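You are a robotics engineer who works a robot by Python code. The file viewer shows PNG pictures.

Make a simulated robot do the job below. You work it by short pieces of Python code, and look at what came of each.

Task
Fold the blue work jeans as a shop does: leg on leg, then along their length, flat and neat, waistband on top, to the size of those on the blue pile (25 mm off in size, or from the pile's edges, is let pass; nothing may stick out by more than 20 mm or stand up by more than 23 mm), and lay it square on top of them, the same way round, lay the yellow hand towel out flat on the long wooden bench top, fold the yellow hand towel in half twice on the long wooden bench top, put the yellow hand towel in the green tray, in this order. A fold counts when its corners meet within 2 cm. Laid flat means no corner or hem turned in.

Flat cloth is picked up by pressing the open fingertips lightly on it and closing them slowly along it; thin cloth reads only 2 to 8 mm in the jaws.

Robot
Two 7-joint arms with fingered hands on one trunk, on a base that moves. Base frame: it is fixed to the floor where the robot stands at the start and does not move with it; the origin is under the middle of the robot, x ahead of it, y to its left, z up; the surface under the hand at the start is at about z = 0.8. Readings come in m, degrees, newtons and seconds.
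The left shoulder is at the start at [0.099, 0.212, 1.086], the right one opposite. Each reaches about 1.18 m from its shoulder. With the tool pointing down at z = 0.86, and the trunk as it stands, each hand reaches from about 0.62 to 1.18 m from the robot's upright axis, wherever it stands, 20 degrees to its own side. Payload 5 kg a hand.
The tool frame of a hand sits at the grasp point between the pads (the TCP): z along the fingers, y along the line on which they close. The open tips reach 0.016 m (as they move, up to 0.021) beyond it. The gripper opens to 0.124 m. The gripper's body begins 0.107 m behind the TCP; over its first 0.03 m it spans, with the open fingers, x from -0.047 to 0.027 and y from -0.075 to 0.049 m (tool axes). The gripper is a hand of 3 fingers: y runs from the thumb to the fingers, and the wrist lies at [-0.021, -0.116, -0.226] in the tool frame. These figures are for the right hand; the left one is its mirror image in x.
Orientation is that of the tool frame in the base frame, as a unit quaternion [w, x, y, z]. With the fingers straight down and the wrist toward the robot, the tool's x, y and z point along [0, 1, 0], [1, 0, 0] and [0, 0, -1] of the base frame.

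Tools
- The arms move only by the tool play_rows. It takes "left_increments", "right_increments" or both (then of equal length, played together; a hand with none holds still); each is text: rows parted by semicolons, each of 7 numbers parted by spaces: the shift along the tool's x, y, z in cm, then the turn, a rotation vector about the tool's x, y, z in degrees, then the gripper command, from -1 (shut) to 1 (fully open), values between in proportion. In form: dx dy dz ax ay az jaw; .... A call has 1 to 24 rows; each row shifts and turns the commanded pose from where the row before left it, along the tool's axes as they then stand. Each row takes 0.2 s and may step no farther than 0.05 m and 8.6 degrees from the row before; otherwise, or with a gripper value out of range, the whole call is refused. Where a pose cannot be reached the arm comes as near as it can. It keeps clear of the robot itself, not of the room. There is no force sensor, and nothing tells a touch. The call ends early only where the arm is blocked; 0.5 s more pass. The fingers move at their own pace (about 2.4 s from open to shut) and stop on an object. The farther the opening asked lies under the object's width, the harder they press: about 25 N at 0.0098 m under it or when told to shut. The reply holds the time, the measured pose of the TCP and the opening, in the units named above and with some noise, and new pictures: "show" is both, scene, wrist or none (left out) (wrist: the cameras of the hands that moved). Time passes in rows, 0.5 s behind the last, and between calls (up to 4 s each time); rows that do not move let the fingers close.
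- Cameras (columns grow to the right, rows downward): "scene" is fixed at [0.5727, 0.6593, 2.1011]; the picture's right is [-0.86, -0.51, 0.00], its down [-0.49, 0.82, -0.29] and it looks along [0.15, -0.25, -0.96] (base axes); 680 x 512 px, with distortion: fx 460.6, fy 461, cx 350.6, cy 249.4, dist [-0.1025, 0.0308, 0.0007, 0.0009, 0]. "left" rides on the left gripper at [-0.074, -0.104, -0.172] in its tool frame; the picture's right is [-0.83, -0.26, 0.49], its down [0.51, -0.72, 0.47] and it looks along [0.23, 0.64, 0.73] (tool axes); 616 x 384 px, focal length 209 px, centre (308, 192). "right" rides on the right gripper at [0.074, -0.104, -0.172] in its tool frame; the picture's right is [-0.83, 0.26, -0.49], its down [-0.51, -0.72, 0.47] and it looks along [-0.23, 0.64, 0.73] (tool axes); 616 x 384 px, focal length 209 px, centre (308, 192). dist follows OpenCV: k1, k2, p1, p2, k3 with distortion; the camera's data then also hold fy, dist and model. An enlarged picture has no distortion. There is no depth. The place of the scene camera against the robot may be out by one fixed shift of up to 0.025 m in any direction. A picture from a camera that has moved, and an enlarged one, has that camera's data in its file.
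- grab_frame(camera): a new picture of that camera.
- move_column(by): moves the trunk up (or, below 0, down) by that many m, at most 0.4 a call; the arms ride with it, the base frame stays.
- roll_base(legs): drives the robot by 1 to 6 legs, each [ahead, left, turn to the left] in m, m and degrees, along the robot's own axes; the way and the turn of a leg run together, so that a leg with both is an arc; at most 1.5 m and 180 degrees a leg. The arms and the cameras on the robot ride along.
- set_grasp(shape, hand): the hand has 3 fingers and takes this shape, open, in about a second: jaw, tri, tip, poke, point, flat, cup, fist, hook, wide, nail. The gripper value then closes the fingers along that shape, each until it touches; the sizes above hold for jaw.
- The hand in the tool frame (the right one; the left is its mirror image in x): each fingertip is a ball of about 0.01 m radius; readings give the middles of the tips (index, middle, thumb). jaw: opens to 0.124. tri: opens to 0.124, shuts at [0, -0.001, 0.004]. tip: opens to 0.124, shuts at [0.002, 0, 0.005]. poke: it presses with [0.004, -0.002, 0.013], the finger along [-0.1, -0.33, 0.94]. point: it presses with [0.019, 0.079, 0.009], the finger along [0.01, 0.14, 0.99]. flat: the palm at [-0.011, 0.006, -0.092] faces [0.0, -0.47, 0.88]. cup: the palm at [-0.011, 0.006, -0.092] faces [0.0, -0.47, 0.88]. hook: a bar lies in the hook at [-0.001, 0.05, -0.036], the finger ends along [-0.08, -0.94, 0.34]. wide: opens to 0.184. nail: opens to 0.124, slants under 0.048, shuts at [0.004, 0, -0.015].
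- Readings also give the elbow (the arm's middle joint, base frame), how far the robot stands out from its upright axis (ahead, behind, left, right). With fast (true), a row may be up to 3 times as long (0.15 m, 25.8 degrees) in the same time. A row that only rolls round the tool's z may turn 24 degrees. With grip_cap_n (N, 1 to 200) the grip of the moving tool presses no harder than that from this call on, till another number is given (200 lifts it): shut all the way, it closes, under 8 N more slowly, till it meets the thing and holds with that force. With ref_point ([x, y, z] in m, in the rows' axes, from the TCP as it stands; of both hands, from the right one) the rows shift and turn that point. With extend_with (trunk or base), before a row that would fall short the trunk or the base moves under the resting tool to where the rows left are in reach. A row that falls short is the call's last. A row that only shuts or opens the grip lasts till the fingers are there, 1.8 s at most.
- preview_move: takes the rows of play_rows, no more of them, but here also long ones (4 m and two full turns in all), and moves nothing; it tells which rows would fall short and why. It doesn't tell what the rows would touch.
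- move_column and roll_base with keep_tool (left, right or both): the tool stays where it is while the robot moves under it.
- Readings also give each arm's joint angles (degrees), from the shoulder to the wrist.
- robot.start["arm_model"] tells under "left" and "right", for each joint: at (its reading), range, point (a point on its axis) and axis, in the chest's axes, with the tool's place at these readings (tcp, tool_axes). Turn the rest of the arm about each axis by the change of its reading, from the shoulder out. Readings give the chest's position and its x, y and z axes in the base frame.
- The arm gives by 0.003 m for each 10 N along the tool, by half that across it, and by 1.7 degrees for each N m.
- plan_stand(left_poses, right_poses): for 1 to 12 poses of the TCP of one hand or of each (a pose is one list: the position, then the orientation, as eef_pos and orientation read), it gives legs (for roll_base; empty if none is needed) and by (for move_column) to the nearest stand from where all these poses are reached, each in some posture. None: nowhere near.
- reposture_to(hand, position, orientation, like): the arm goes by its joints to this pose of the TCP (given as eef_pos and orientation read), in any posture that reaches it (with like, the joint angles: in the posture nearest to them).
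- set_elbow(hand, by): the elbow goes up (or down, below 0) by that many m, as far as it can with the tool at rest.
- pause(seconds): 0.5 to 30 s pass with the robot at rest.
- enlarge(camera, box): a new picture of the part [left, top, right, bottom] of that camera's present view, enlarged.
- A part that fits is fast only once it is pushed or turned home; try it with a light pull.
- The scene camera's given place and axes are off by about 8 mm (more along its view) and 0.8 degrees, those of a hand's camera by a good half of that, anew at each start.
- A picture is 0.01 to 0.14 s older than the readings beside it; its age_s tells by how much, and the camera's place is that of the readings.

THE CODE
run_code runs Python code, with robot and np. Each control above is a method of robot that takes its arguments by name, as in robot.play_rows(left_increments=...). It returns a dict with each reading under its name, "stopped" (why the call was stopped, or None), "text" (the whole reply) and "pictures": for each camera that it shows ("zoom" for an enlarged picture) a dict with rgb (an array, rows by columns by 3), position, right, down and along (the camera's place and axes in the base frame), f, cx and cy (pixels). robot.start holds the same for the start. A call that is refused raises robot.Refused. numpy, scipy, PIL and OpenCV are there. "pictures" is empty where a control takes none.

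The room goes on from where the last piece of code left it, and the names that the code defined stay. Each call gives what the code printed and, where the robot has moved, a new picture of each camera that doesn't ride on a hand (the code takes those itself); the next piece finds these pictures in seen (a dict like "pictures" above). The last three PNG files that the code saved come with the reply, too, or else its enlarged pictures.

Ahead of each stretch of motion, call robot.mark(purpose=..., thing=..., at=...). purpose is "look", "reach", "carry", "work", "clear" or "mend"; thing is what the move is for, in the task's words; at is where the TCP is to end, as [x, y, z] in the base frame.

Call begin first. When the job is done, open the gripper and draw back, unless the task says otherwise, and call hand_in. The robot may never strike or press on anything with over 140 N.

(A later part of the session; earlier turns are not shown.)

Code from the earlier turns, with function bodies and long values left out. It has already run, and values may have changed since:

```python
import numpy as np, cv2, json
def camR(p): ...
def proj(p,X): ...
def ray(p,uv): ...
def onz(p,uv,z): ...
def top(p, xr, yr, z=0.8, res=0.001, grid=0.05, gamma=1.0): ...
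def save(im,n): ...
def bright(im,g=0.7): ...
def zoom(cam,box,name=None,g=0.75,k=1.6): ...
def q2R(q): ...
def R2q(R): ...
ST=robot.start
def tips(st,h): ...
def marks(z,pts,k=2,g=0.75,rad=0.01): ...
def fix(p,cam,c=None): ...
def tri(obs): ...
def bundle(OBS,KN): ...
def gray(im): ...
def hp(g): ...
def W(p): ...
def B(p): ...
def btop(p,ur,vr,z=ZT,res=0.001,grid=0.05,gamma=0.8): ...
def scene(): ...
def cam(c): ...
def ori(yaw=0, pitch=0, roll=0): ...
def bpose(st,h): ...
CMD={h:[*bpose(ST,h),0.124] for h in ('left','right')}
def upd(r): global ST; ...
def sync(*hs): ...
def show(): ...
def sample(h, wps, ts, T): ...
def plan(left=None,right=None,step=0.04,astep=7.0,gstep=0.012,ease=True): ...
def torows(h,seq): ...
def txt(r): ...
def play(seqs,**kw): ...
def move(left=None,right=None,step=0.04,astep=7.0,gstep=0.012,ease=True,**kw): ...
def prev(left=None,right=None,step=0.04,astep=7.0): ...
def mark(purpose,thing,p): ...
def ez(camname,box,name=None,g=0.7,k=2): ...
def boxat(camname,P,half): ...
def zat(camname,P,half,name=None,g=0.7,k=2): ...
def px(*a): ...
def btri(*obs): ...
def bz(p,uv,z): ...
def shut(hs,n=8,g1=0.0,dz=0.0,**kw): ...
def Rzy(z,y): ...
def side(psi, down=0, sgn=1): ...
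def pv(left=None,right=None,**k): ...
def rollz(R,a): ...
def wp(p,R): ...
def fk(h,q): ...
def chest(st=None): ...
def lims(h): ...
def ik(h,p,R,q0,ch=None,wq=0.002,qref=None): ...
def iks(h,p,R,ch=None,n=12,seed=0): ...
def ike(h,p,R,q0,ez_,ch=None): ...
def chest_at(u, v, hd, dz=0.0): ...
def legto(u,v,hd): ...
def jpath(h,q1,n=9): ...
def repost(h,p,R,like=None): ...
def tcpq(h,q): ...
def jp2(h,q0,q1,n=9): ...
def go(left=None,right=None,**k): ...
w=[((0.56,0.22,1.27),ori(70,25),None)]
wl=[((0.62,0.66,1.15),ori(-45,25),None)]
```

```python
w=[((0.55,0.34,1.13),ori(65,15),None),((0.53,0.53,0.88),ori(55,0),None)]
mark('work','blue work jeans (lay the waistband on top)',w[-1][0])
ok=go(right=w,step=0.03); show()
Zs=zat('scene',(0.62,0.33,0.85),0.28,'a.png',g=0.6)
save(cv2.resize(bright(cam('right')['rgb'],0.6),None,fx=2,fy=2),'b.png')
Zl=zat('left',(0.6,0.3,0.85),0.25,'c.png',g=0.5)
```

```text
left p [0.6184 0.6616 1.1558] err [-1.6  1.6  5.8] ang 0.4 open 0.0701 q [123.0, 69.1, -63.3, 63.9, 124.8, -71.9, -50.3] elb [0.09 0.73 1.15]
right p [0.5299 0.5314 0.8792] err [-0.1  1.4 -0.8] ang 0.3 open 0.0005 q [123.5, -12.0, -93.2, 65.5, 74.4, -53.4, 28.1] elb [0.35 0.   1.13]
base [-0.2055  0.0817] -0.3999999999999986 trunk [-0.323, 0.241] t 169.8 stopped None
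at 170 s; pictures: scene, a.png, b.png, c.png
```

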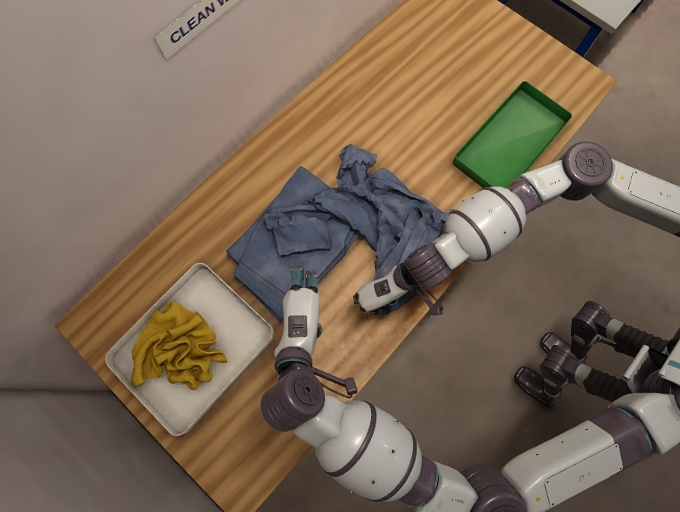

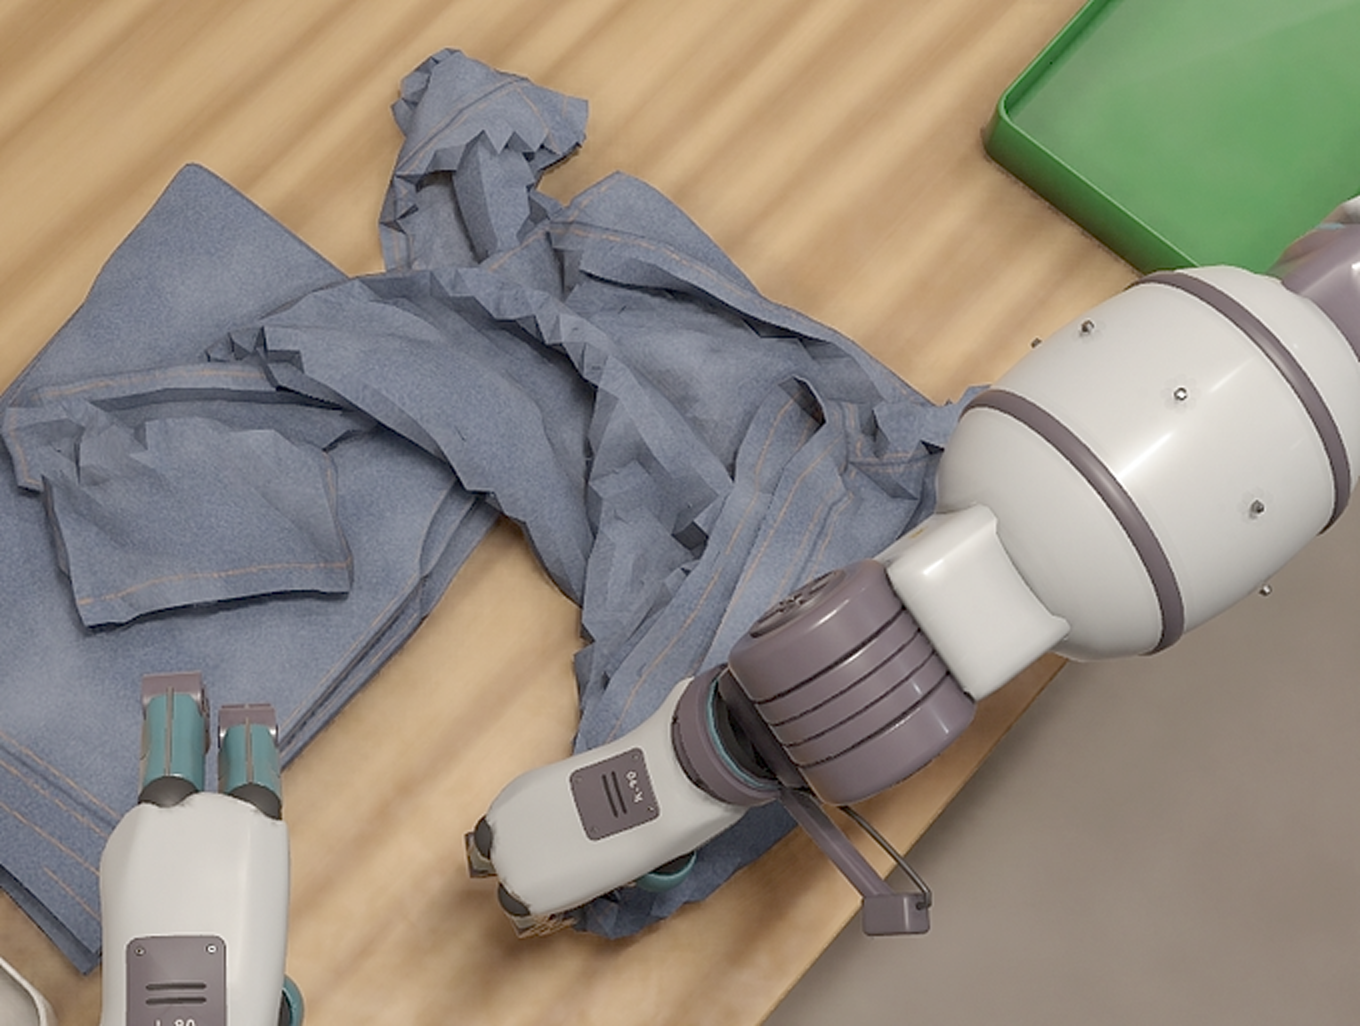

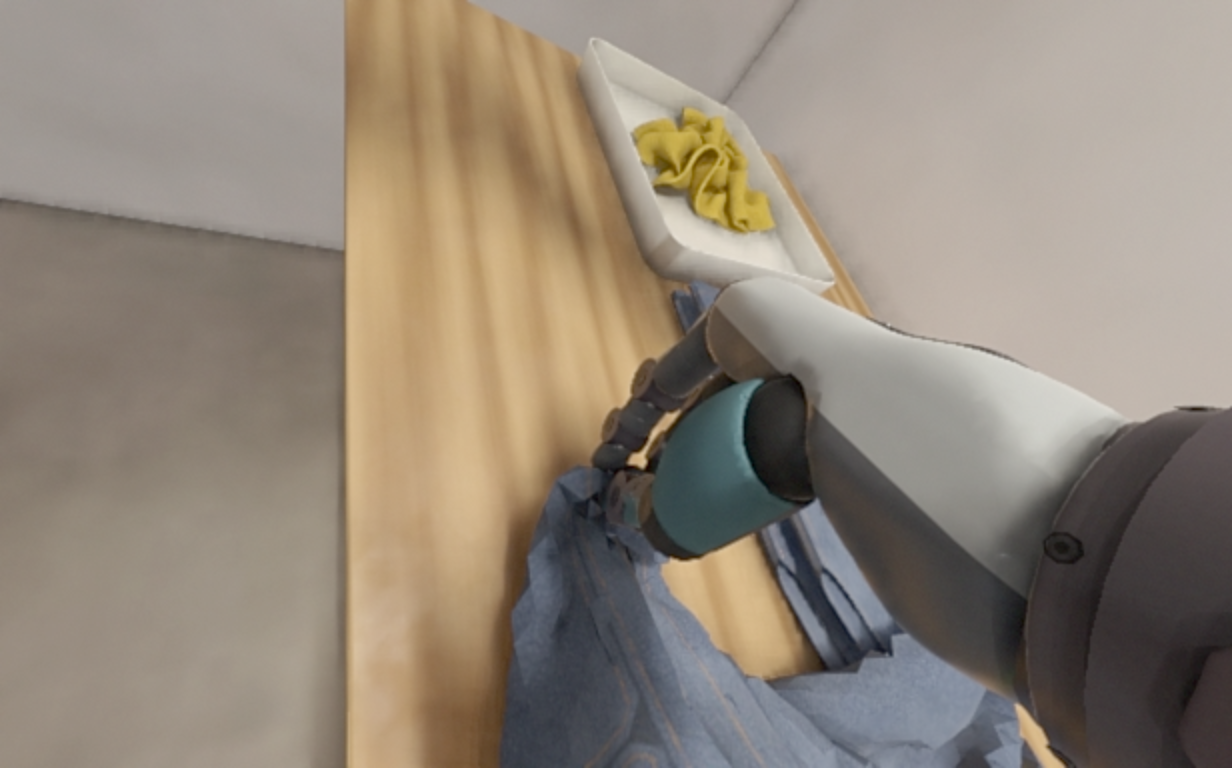

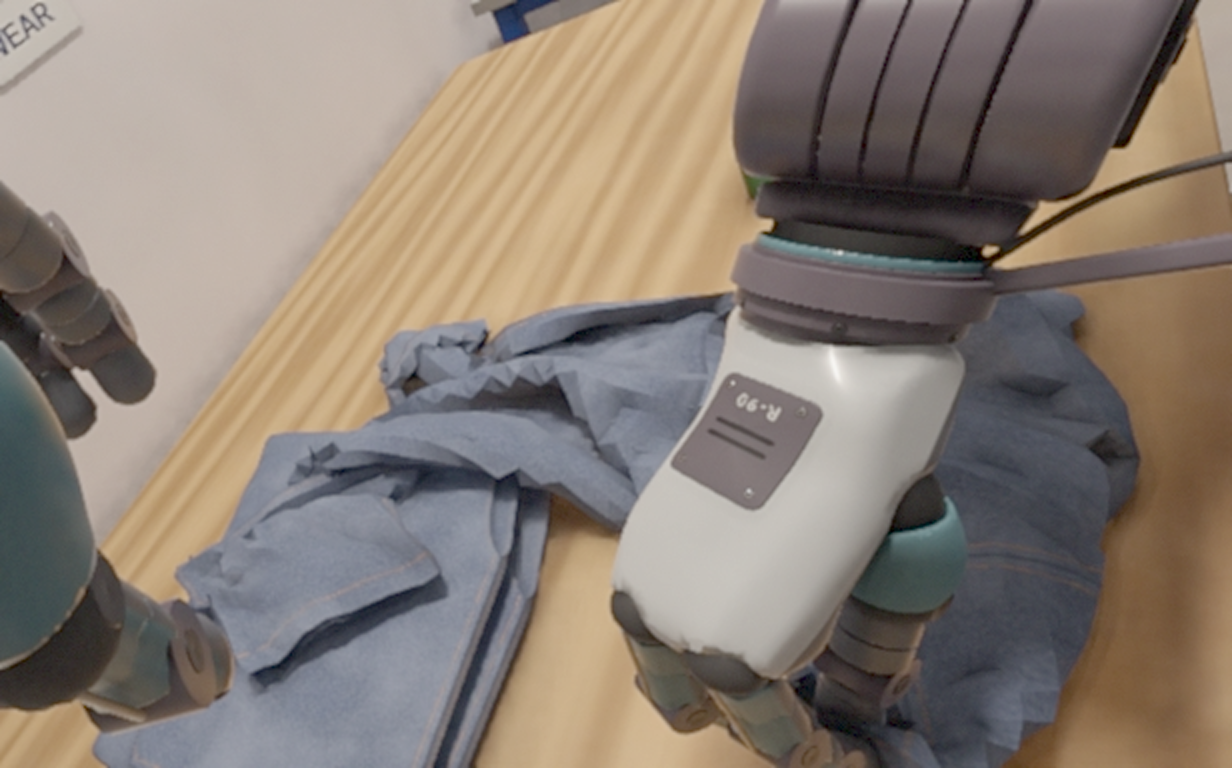

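```python
mark('clear','blue work jeans (waist corner)',(0.53,0.55,0.9))
move(right=[((0.53,0.545,0.84),ori(55,0),None),(None,None,0.045)],ease=False,gstep=0.02)
mark('reach','blue work jeans (both waist corners)',(0.6,0.19,0.85))
ok=go(right=[((0.53,0.53,0.93),ori(50,0),0.05),((0.57,0.10,1.0),ori(10,5),0.05)],
      left=[((0.60,0.68,1.14),ori(-40,22),0.06),((0.50,0.64,1.0),ori(-10,5),0.05)]); show()
Zs=zat('scene',(0.58,0.35,0.83),0.22,'a.png',g=0.6)
Zr=zat('right',(0.61,0.22,0.84),0.12,'b.png',g=0.6)
Zl=zat('left',(0.54,0.5,0.82),0.12,'c.png',g=0.6)
```

```text
left p [0.4987 0.643  1.0055] err [-1.3  3.   5.5] ang 0.3 open 0.0503 q [116.0, 88.1, -71.3, 103.3, 87.8, -58.8, 6.1] elb [-0.06  0.77  1.14]
right p [0.571  0.1018 0.9987] err [ 1.   1.8 -1.3] ang 0.4 open 0.0494 q [133.3, 33.0, -91.2, 109.3, 59.8, -74.7, 71.0] elb [ 0.3  -0.36  1.2 ]
base [-0.2055  0.0817] -0.3999999999999986 trunk [-0.323, 0.241] t 175.8 stopped None
at 176 s; pictures: scene, a.png, b.png, c.png
```

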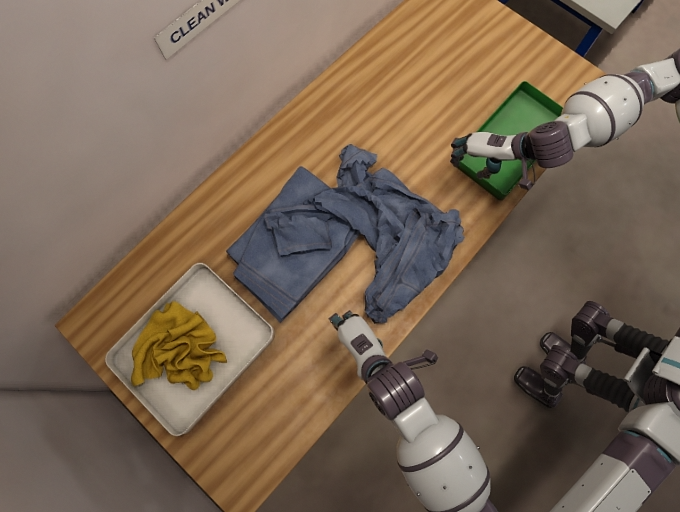

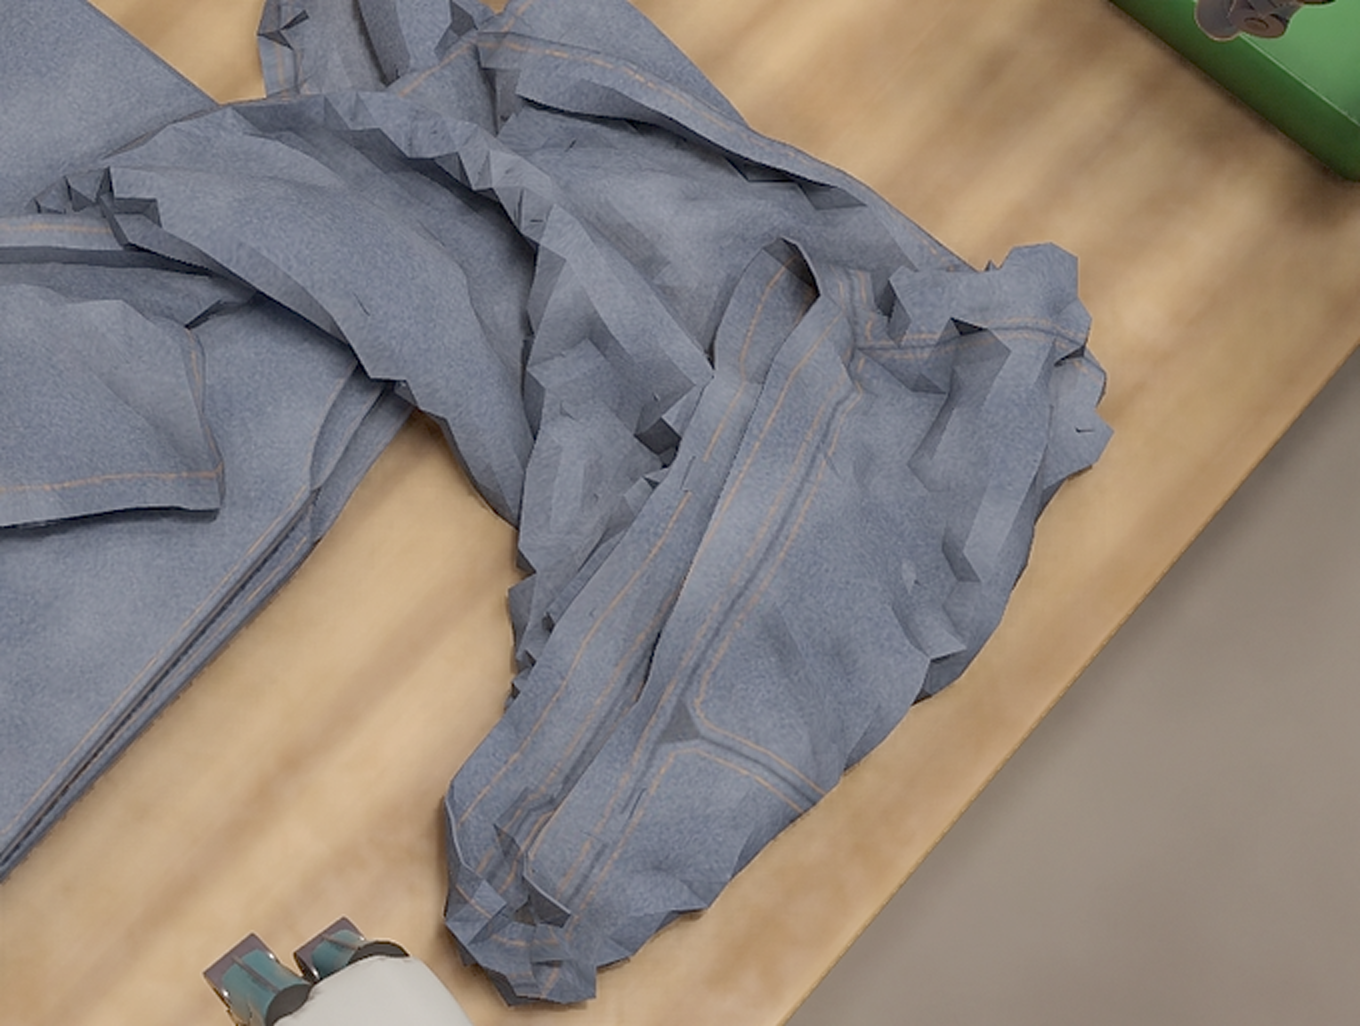

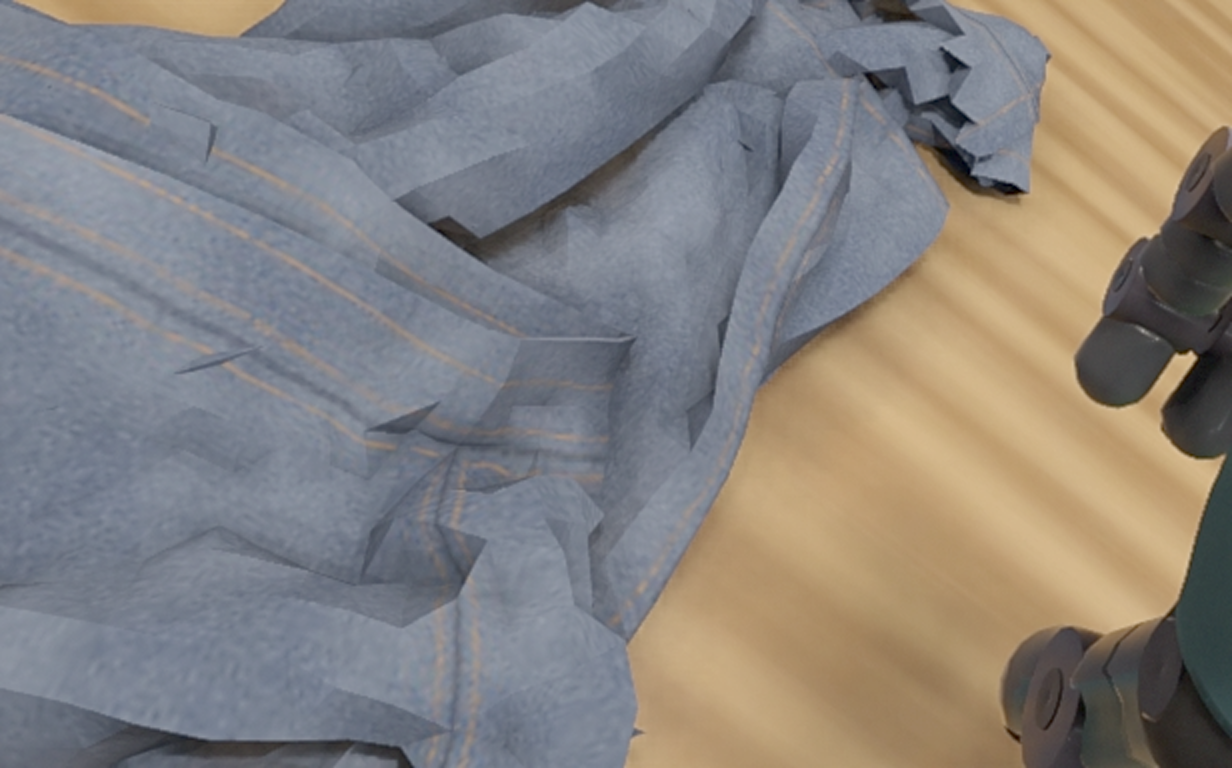

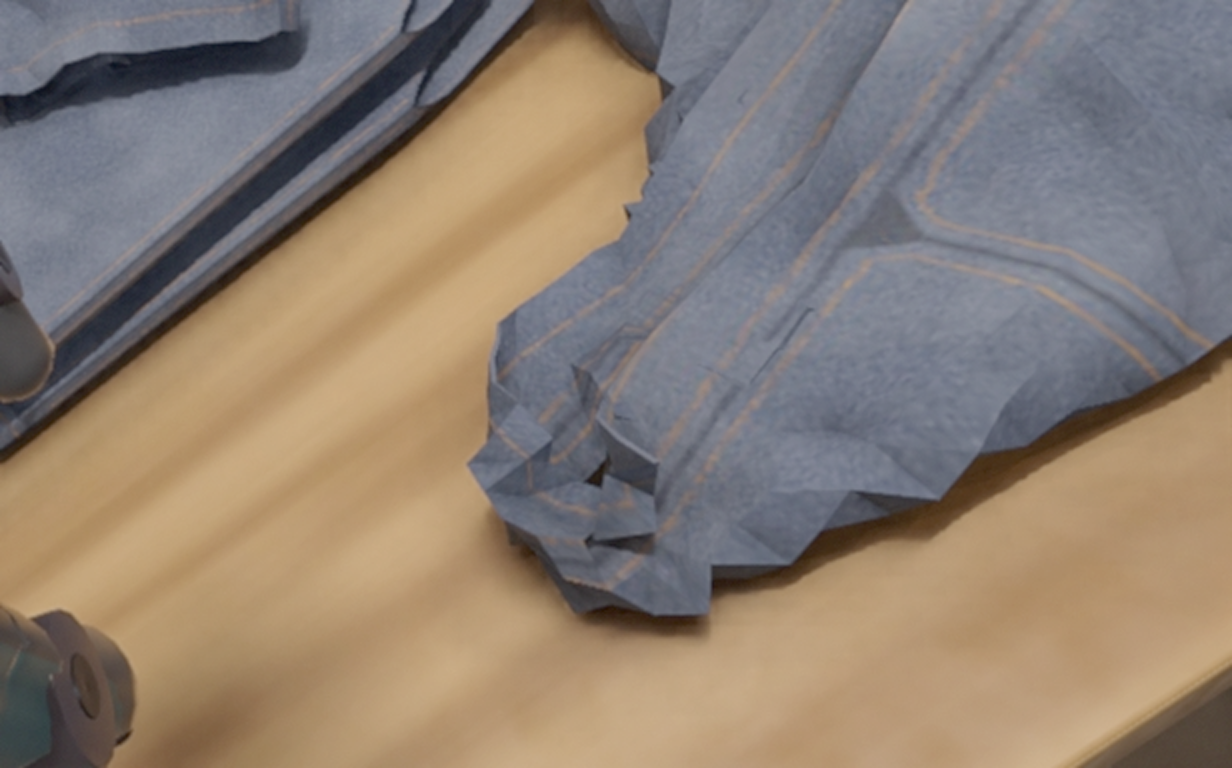

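```python
print('B seam rim',btri((Zs,(820,295)),(Zr,(520,340))))
print('B tip',btri((Zs,(785,237)),(Zr,(635,337))))
print('B seam low',btri((Zs,(858,347)),(Zr,(455,455))))
print('centre',btri((Zs,(684,724)),(Zl,(888,222))))
print('A1',btri((Zs,(452,782)),(Zl,(499,322))))
print('A2',btri((Zs,(445,922)),(Zl,(469,464))))
print('A3',btri((Zs,(570,915)),(Zl,(657,463))))
print('A4',btri((Zs,(596,996)),(Zl,(709,613))))
print('A5',btri((Zs,(511,1005)),(Zl,(578,613))))
save(btop(Zs,(0.4,0.8),(0.1,0.6),z=0.83,res=0.0004,gamma=0.6),'a.png')
Zl2=zat('left',(0.55,0.51,0.82),0.05,'b.png',g=0.6)
Zs2=zat('scene',(0.55,0.5,0.82),0.07,'c.png',g=0.6)
```

```text
B seam rim (array([0.5943, 0.2434, 0.8627]), [array([2., 5.]), array([ 9., -3.])])
B tip (array([0.6259, 0.2256, 0.8458]), [array([1., 4.]), array([ 6., -2.])])
B seam low (array([0.5703, 0.2387, 0.832 ]), [array([2., 5.]), array([ 9., -4.])])
centre (array([0.5204, 0.4217, 0.8407]), [array([-2.,  0.]), array([ 3., -1.])])
A1 (array([0.5779, 0.507 , 0.8301]), [array([-7.,  7.]), array([10., -8.])])
A2 (array([0.54  , 0.5512, 0.8378]), [array([-1.,  1.]), array([ 2., -2.])])
A3 (array([0.5031, 0.5155, 0.8448]), [array([-1.,  1.]), array([ 1., -1.])])
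A4 (array([0.4745, 0.5295, 0.8144]), [array([-2.,  2.]), array([ 4., -2.])])
A5 (array([0.4989, 0.5544, 0.8034]), [array([-2.,  2.]), array([ 3., -3.])])
at 176 s; pictures: a.png, b.png, c.png
```

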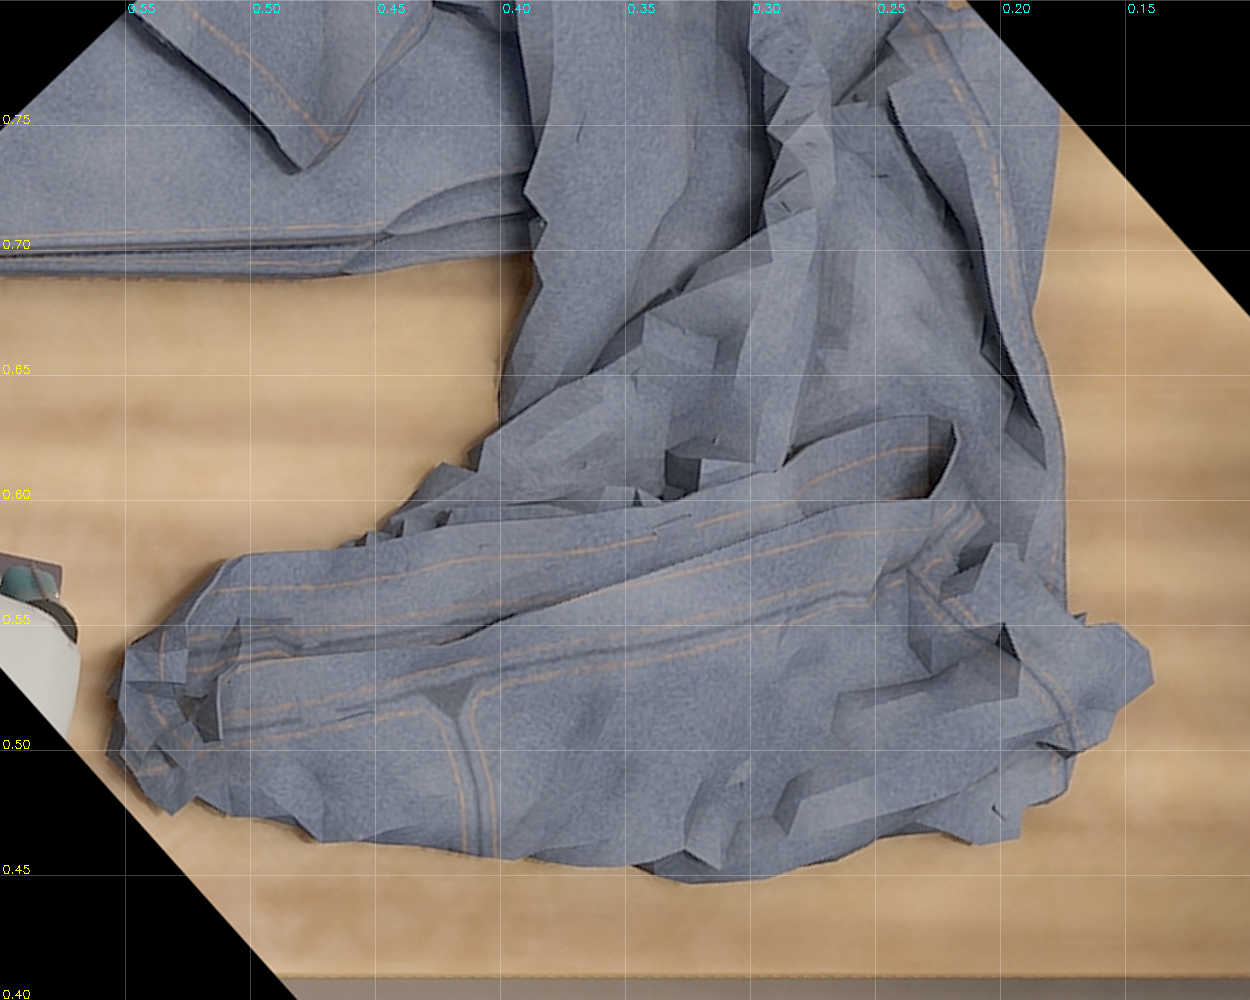

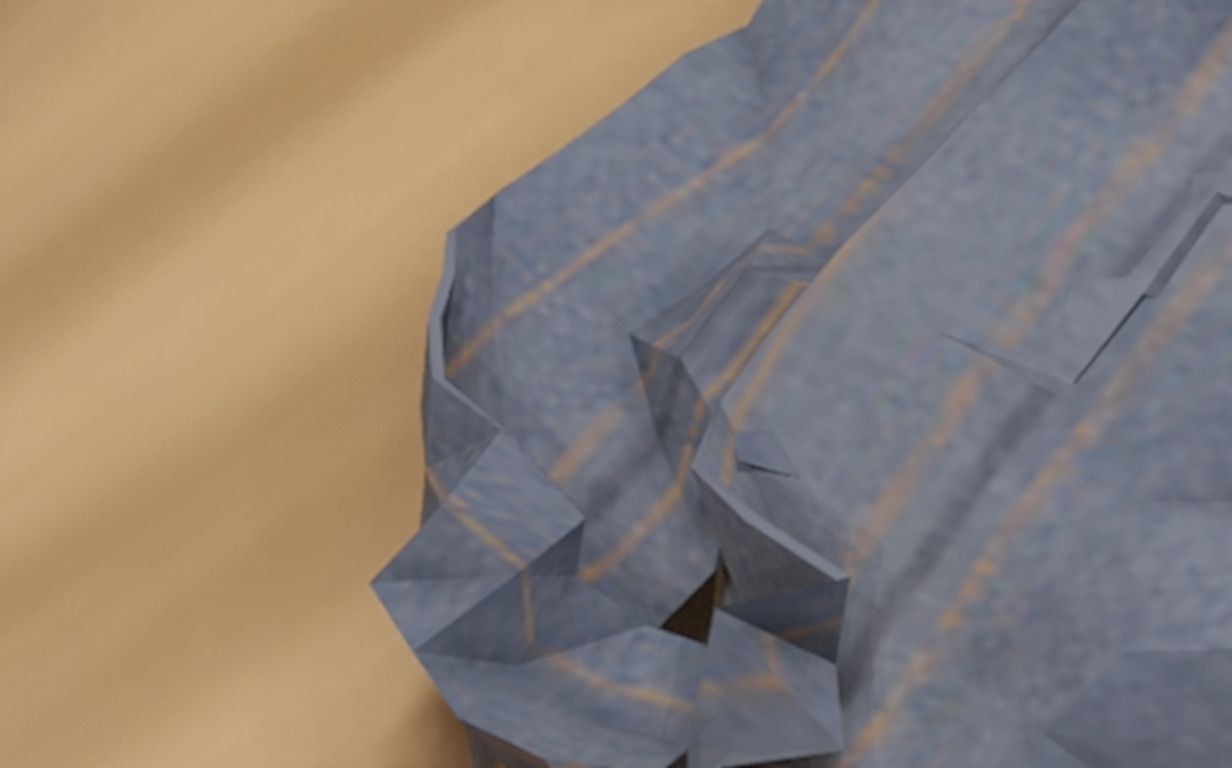

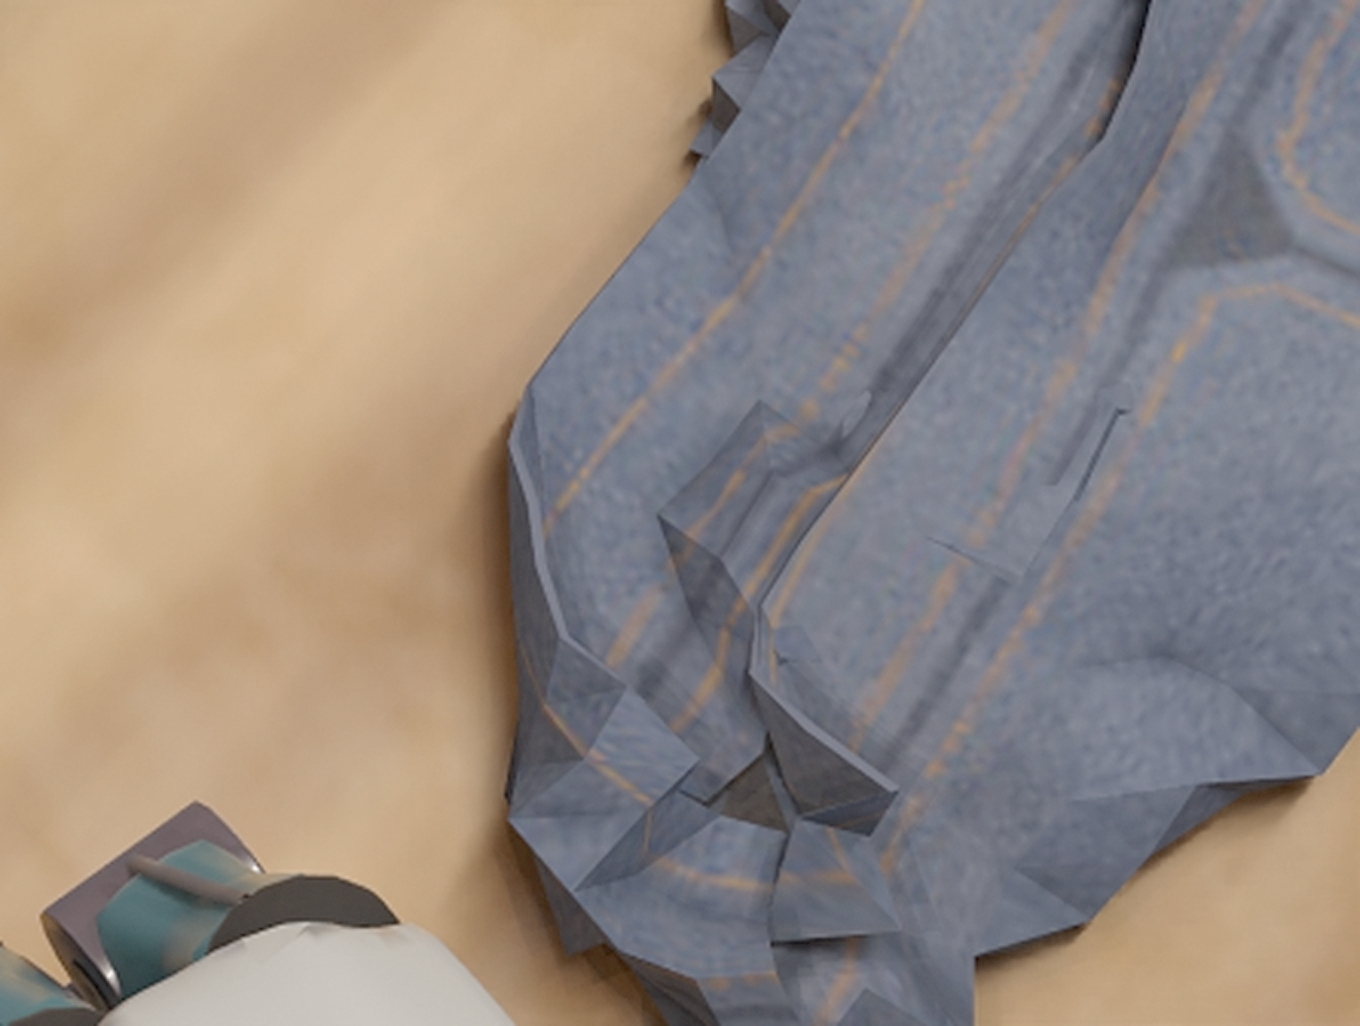

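```python
PB=np.array([0.587,0.254,0.850]); RB=ori(8,-18); PA=np.array([0.543,0.541,0.822]); RA=ori(5,0)
mark('reach','blue work jeans (both waist corners)',PB)
r=upd(robot.roll_base(legs=[legto(-0.25,0.35,0)],keep_tool='both')); show()
wr=[(PB-0.06*RB[:,2],RB,0.04),(PB,RB,0.04)]; wl=[(PA-0.06*RA[:,2],RA,0.04),(PA,RA,0.04)]
print(pv(left=wl,right=wr))
```

```text
left p [0.4983 0.6425 1.0058] err [-1.7  2.5  5.8] ang 0.5 open 0.0503 q [119.0, 66.9, -72.9, 116.1, 66.7, -69.6, 41.3] elb [0.06 0.99 1.12]
right p [0.5713 0.1014 0.9987] err [ 1.3  1.4 -1.3] ang 0.3 open 0.0494 q [133.5, 58.1, -92.4, 106.2, 68.7, -61.9, 44.4] elb [ 0.12 -0.25  1.18]
base [-0.2498  0.3496] 0.0 trunk [-0.324, 0.24] t 182.1 stopped None
8 rows: every row is in reach
at 182 s; pictures: scene
```

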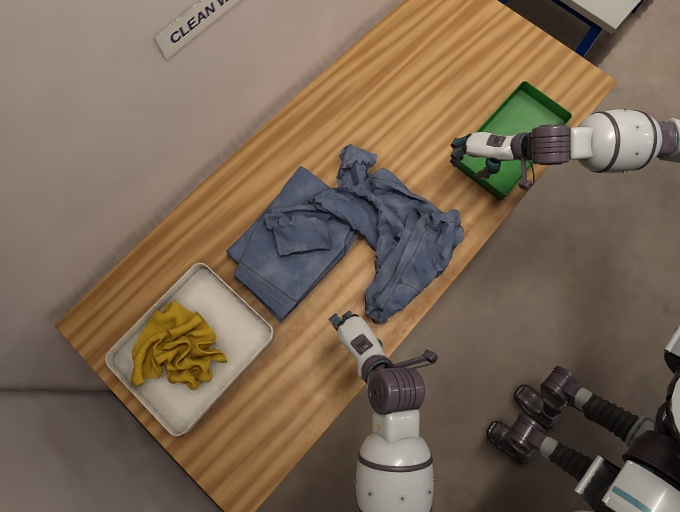

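```python
def err(h): return bpose(ST,h)[0]-CMD[h][0]
go(left=wl[:1],right=wr[:1]); show()
go(left=[(PA-err('left'),RA,None)],right=[(PB-err('right'),RB,None)],step=0.025); show()
Zr=zat('right',PB,0.06,'a.png',g=0.6); Zl=zat('left',PA,0.06,'b.png',g=0.6)
```

```text
left p [0.5398 0.5434 0.8891] err [-3.2  2.4  7.1] ang 0.4 open 0.0412 q [113.8, 51.0, -79.5, 111.0, 51.2, -79.0, 66.1] elb [0.16 0.91 1.08]
right p [0.6054 0.2586 0.9079] err [0.  2.  0.8] ang 0.3 open 0.0398 q [129.9, 32.6, -96.1, 83.8, 82.2, -74.0, 44.8] elb [ 0.26 -0.09  1.17]
base [-0.2499  0.3496] 0.0 trunk [-0.324, 0.24] t 183.9 stopped None
left p [0.5455 0.5424 0.8205] err [-0.6  3.8  5.6] ang 0.4 open 0.0412 q [108.4, 50.2, -81.2, 109.0, 45.7, -74.6, 67.7] elb [0.16 0.91 1.05]
right p [0.5885 0.256  0.8489] err [ 1.5  4.  -0.3] ang 0.3 open 0.04 q [125.7, 34.3, -97.1, 87.3, 78.0, -70.9, 47.8] elb [ 0.26 -0.1   1.14]
base [-0.2498  0.3496] 0.0 trunk [-0.324, 0.24] t 185.2 stopped None
at 185 s; pictures: scene, a.png, b.png
```

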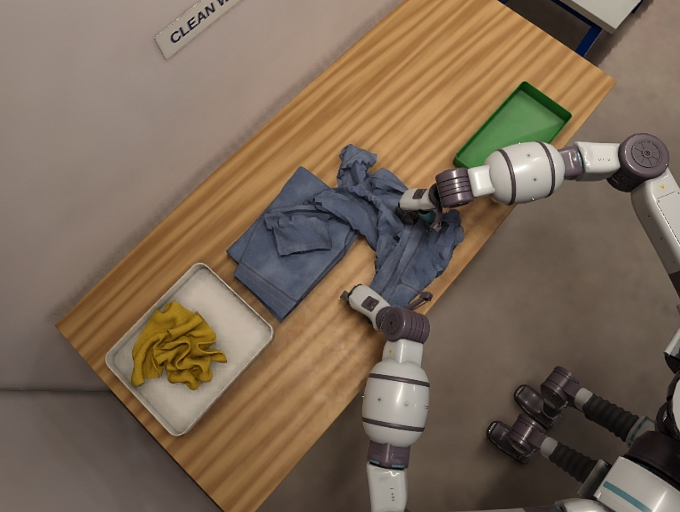

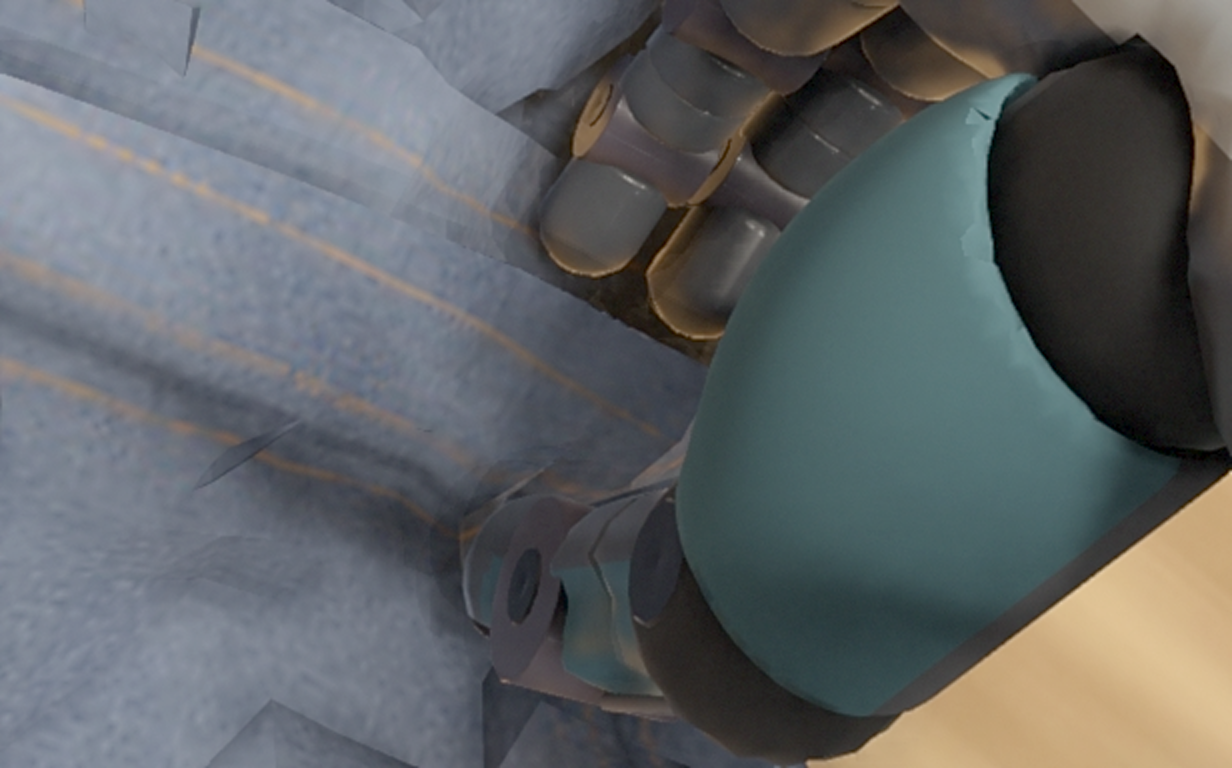

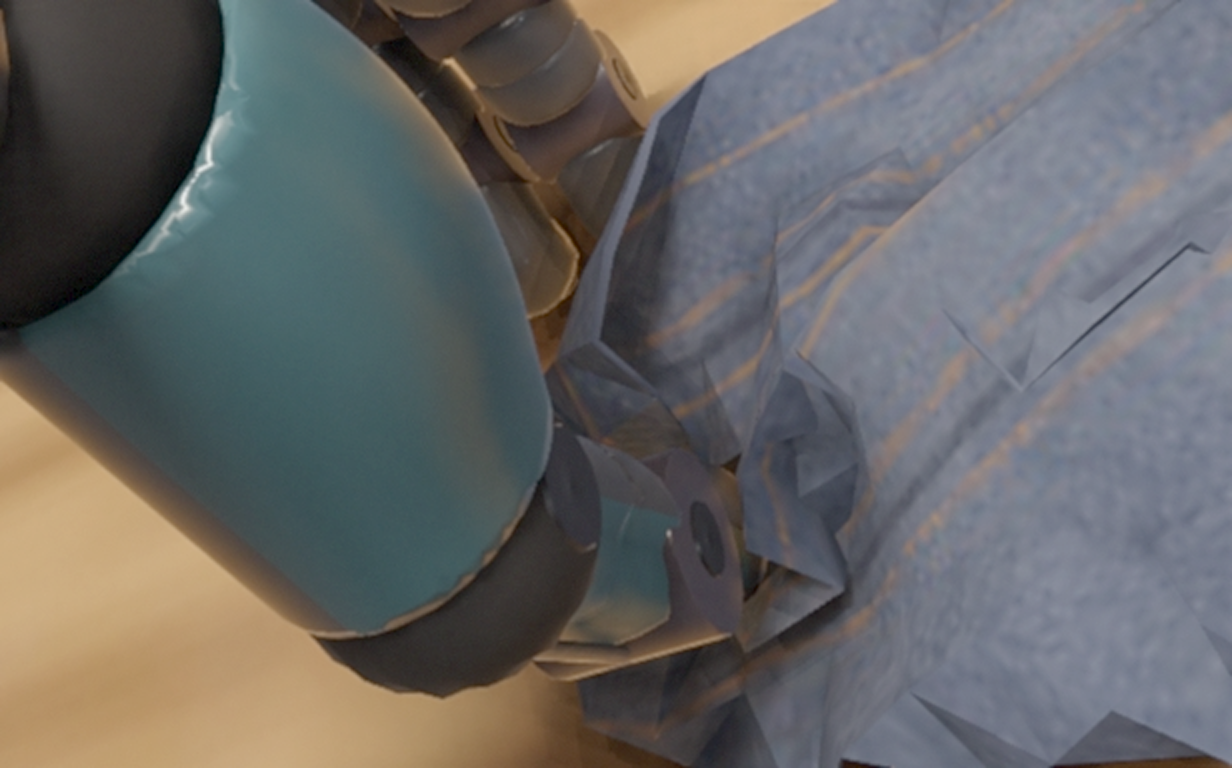

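```python
shut(['left','right'],5); show()
mark('work','blue work jeans (lift by both waist corners)',(0.64,0.22,1.3))
ok=go(left=[((0.55,0.54,0.93),ori(0,5),None),((0.64,0.535,1.30),ori(-10,35),None)],
      right=[((0.59,0.245,0.95),ori(8,-5),None),((0.64,0.215,1.30),ori(10,35),None)],step=0.035); show()
Zs=zat('scene',(0.64,0.37,1.25),0.26,'a.png',g=0.6)
save(cv2.resize(bright(cam('right')['rgb'],0.6),None,fx=2,fy=2),'b.png')
save(cv2.resize(bright(cam('left')['rgb'],0.6),None,fx=2,fy=2),'c.png')
```

```text
left p [0.5455 0.5422 0.8201] err [-0.7  3.6  5.2] ang 0.4 open 0.0111 q [108.3, 50.2, -81.2, 109.1, 45.5, -74.6, 67.8] elb [0.16 0.9  1.05]
right p [0.5887 0.2559 0.8492] err [1.7 4.  0. ] ang 0.3 open 0.008 q [125.7, 34.3, -97.1, 87.3, 78.0, -70.9, 47.8] elb [ 0.26 -0.1   1.14]
base [-0.2498  0.3496] 0.0 trunk [-0.324, 0.24] t 188.5 stopped None
left p [0.6393 0.5347 1.3035] err [-0.7 -0.3  3.5] ang 0.7 open 0.0071 q [132.7, 47.5, -65.5, 99.7, 52.7, -65.5, 44.1] elb [0.18 0.89 1.2 ]
right p [0.6431 0.2182 1.2991] err [ 3.1  3.2 -0.9] ang 0.6 open 0.0025 q [145.7, 45.7, -84.2, 99.6, 54.7, -59.2, 55.1] elb [ 0.18 -0.18  1.27]
base [-0.2498  0.3496] 0.0 trunk [-0.324, 0.24] t 192.3 stopped None
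at 196 s; pictures: scene, a.png, b.png, c.png
```

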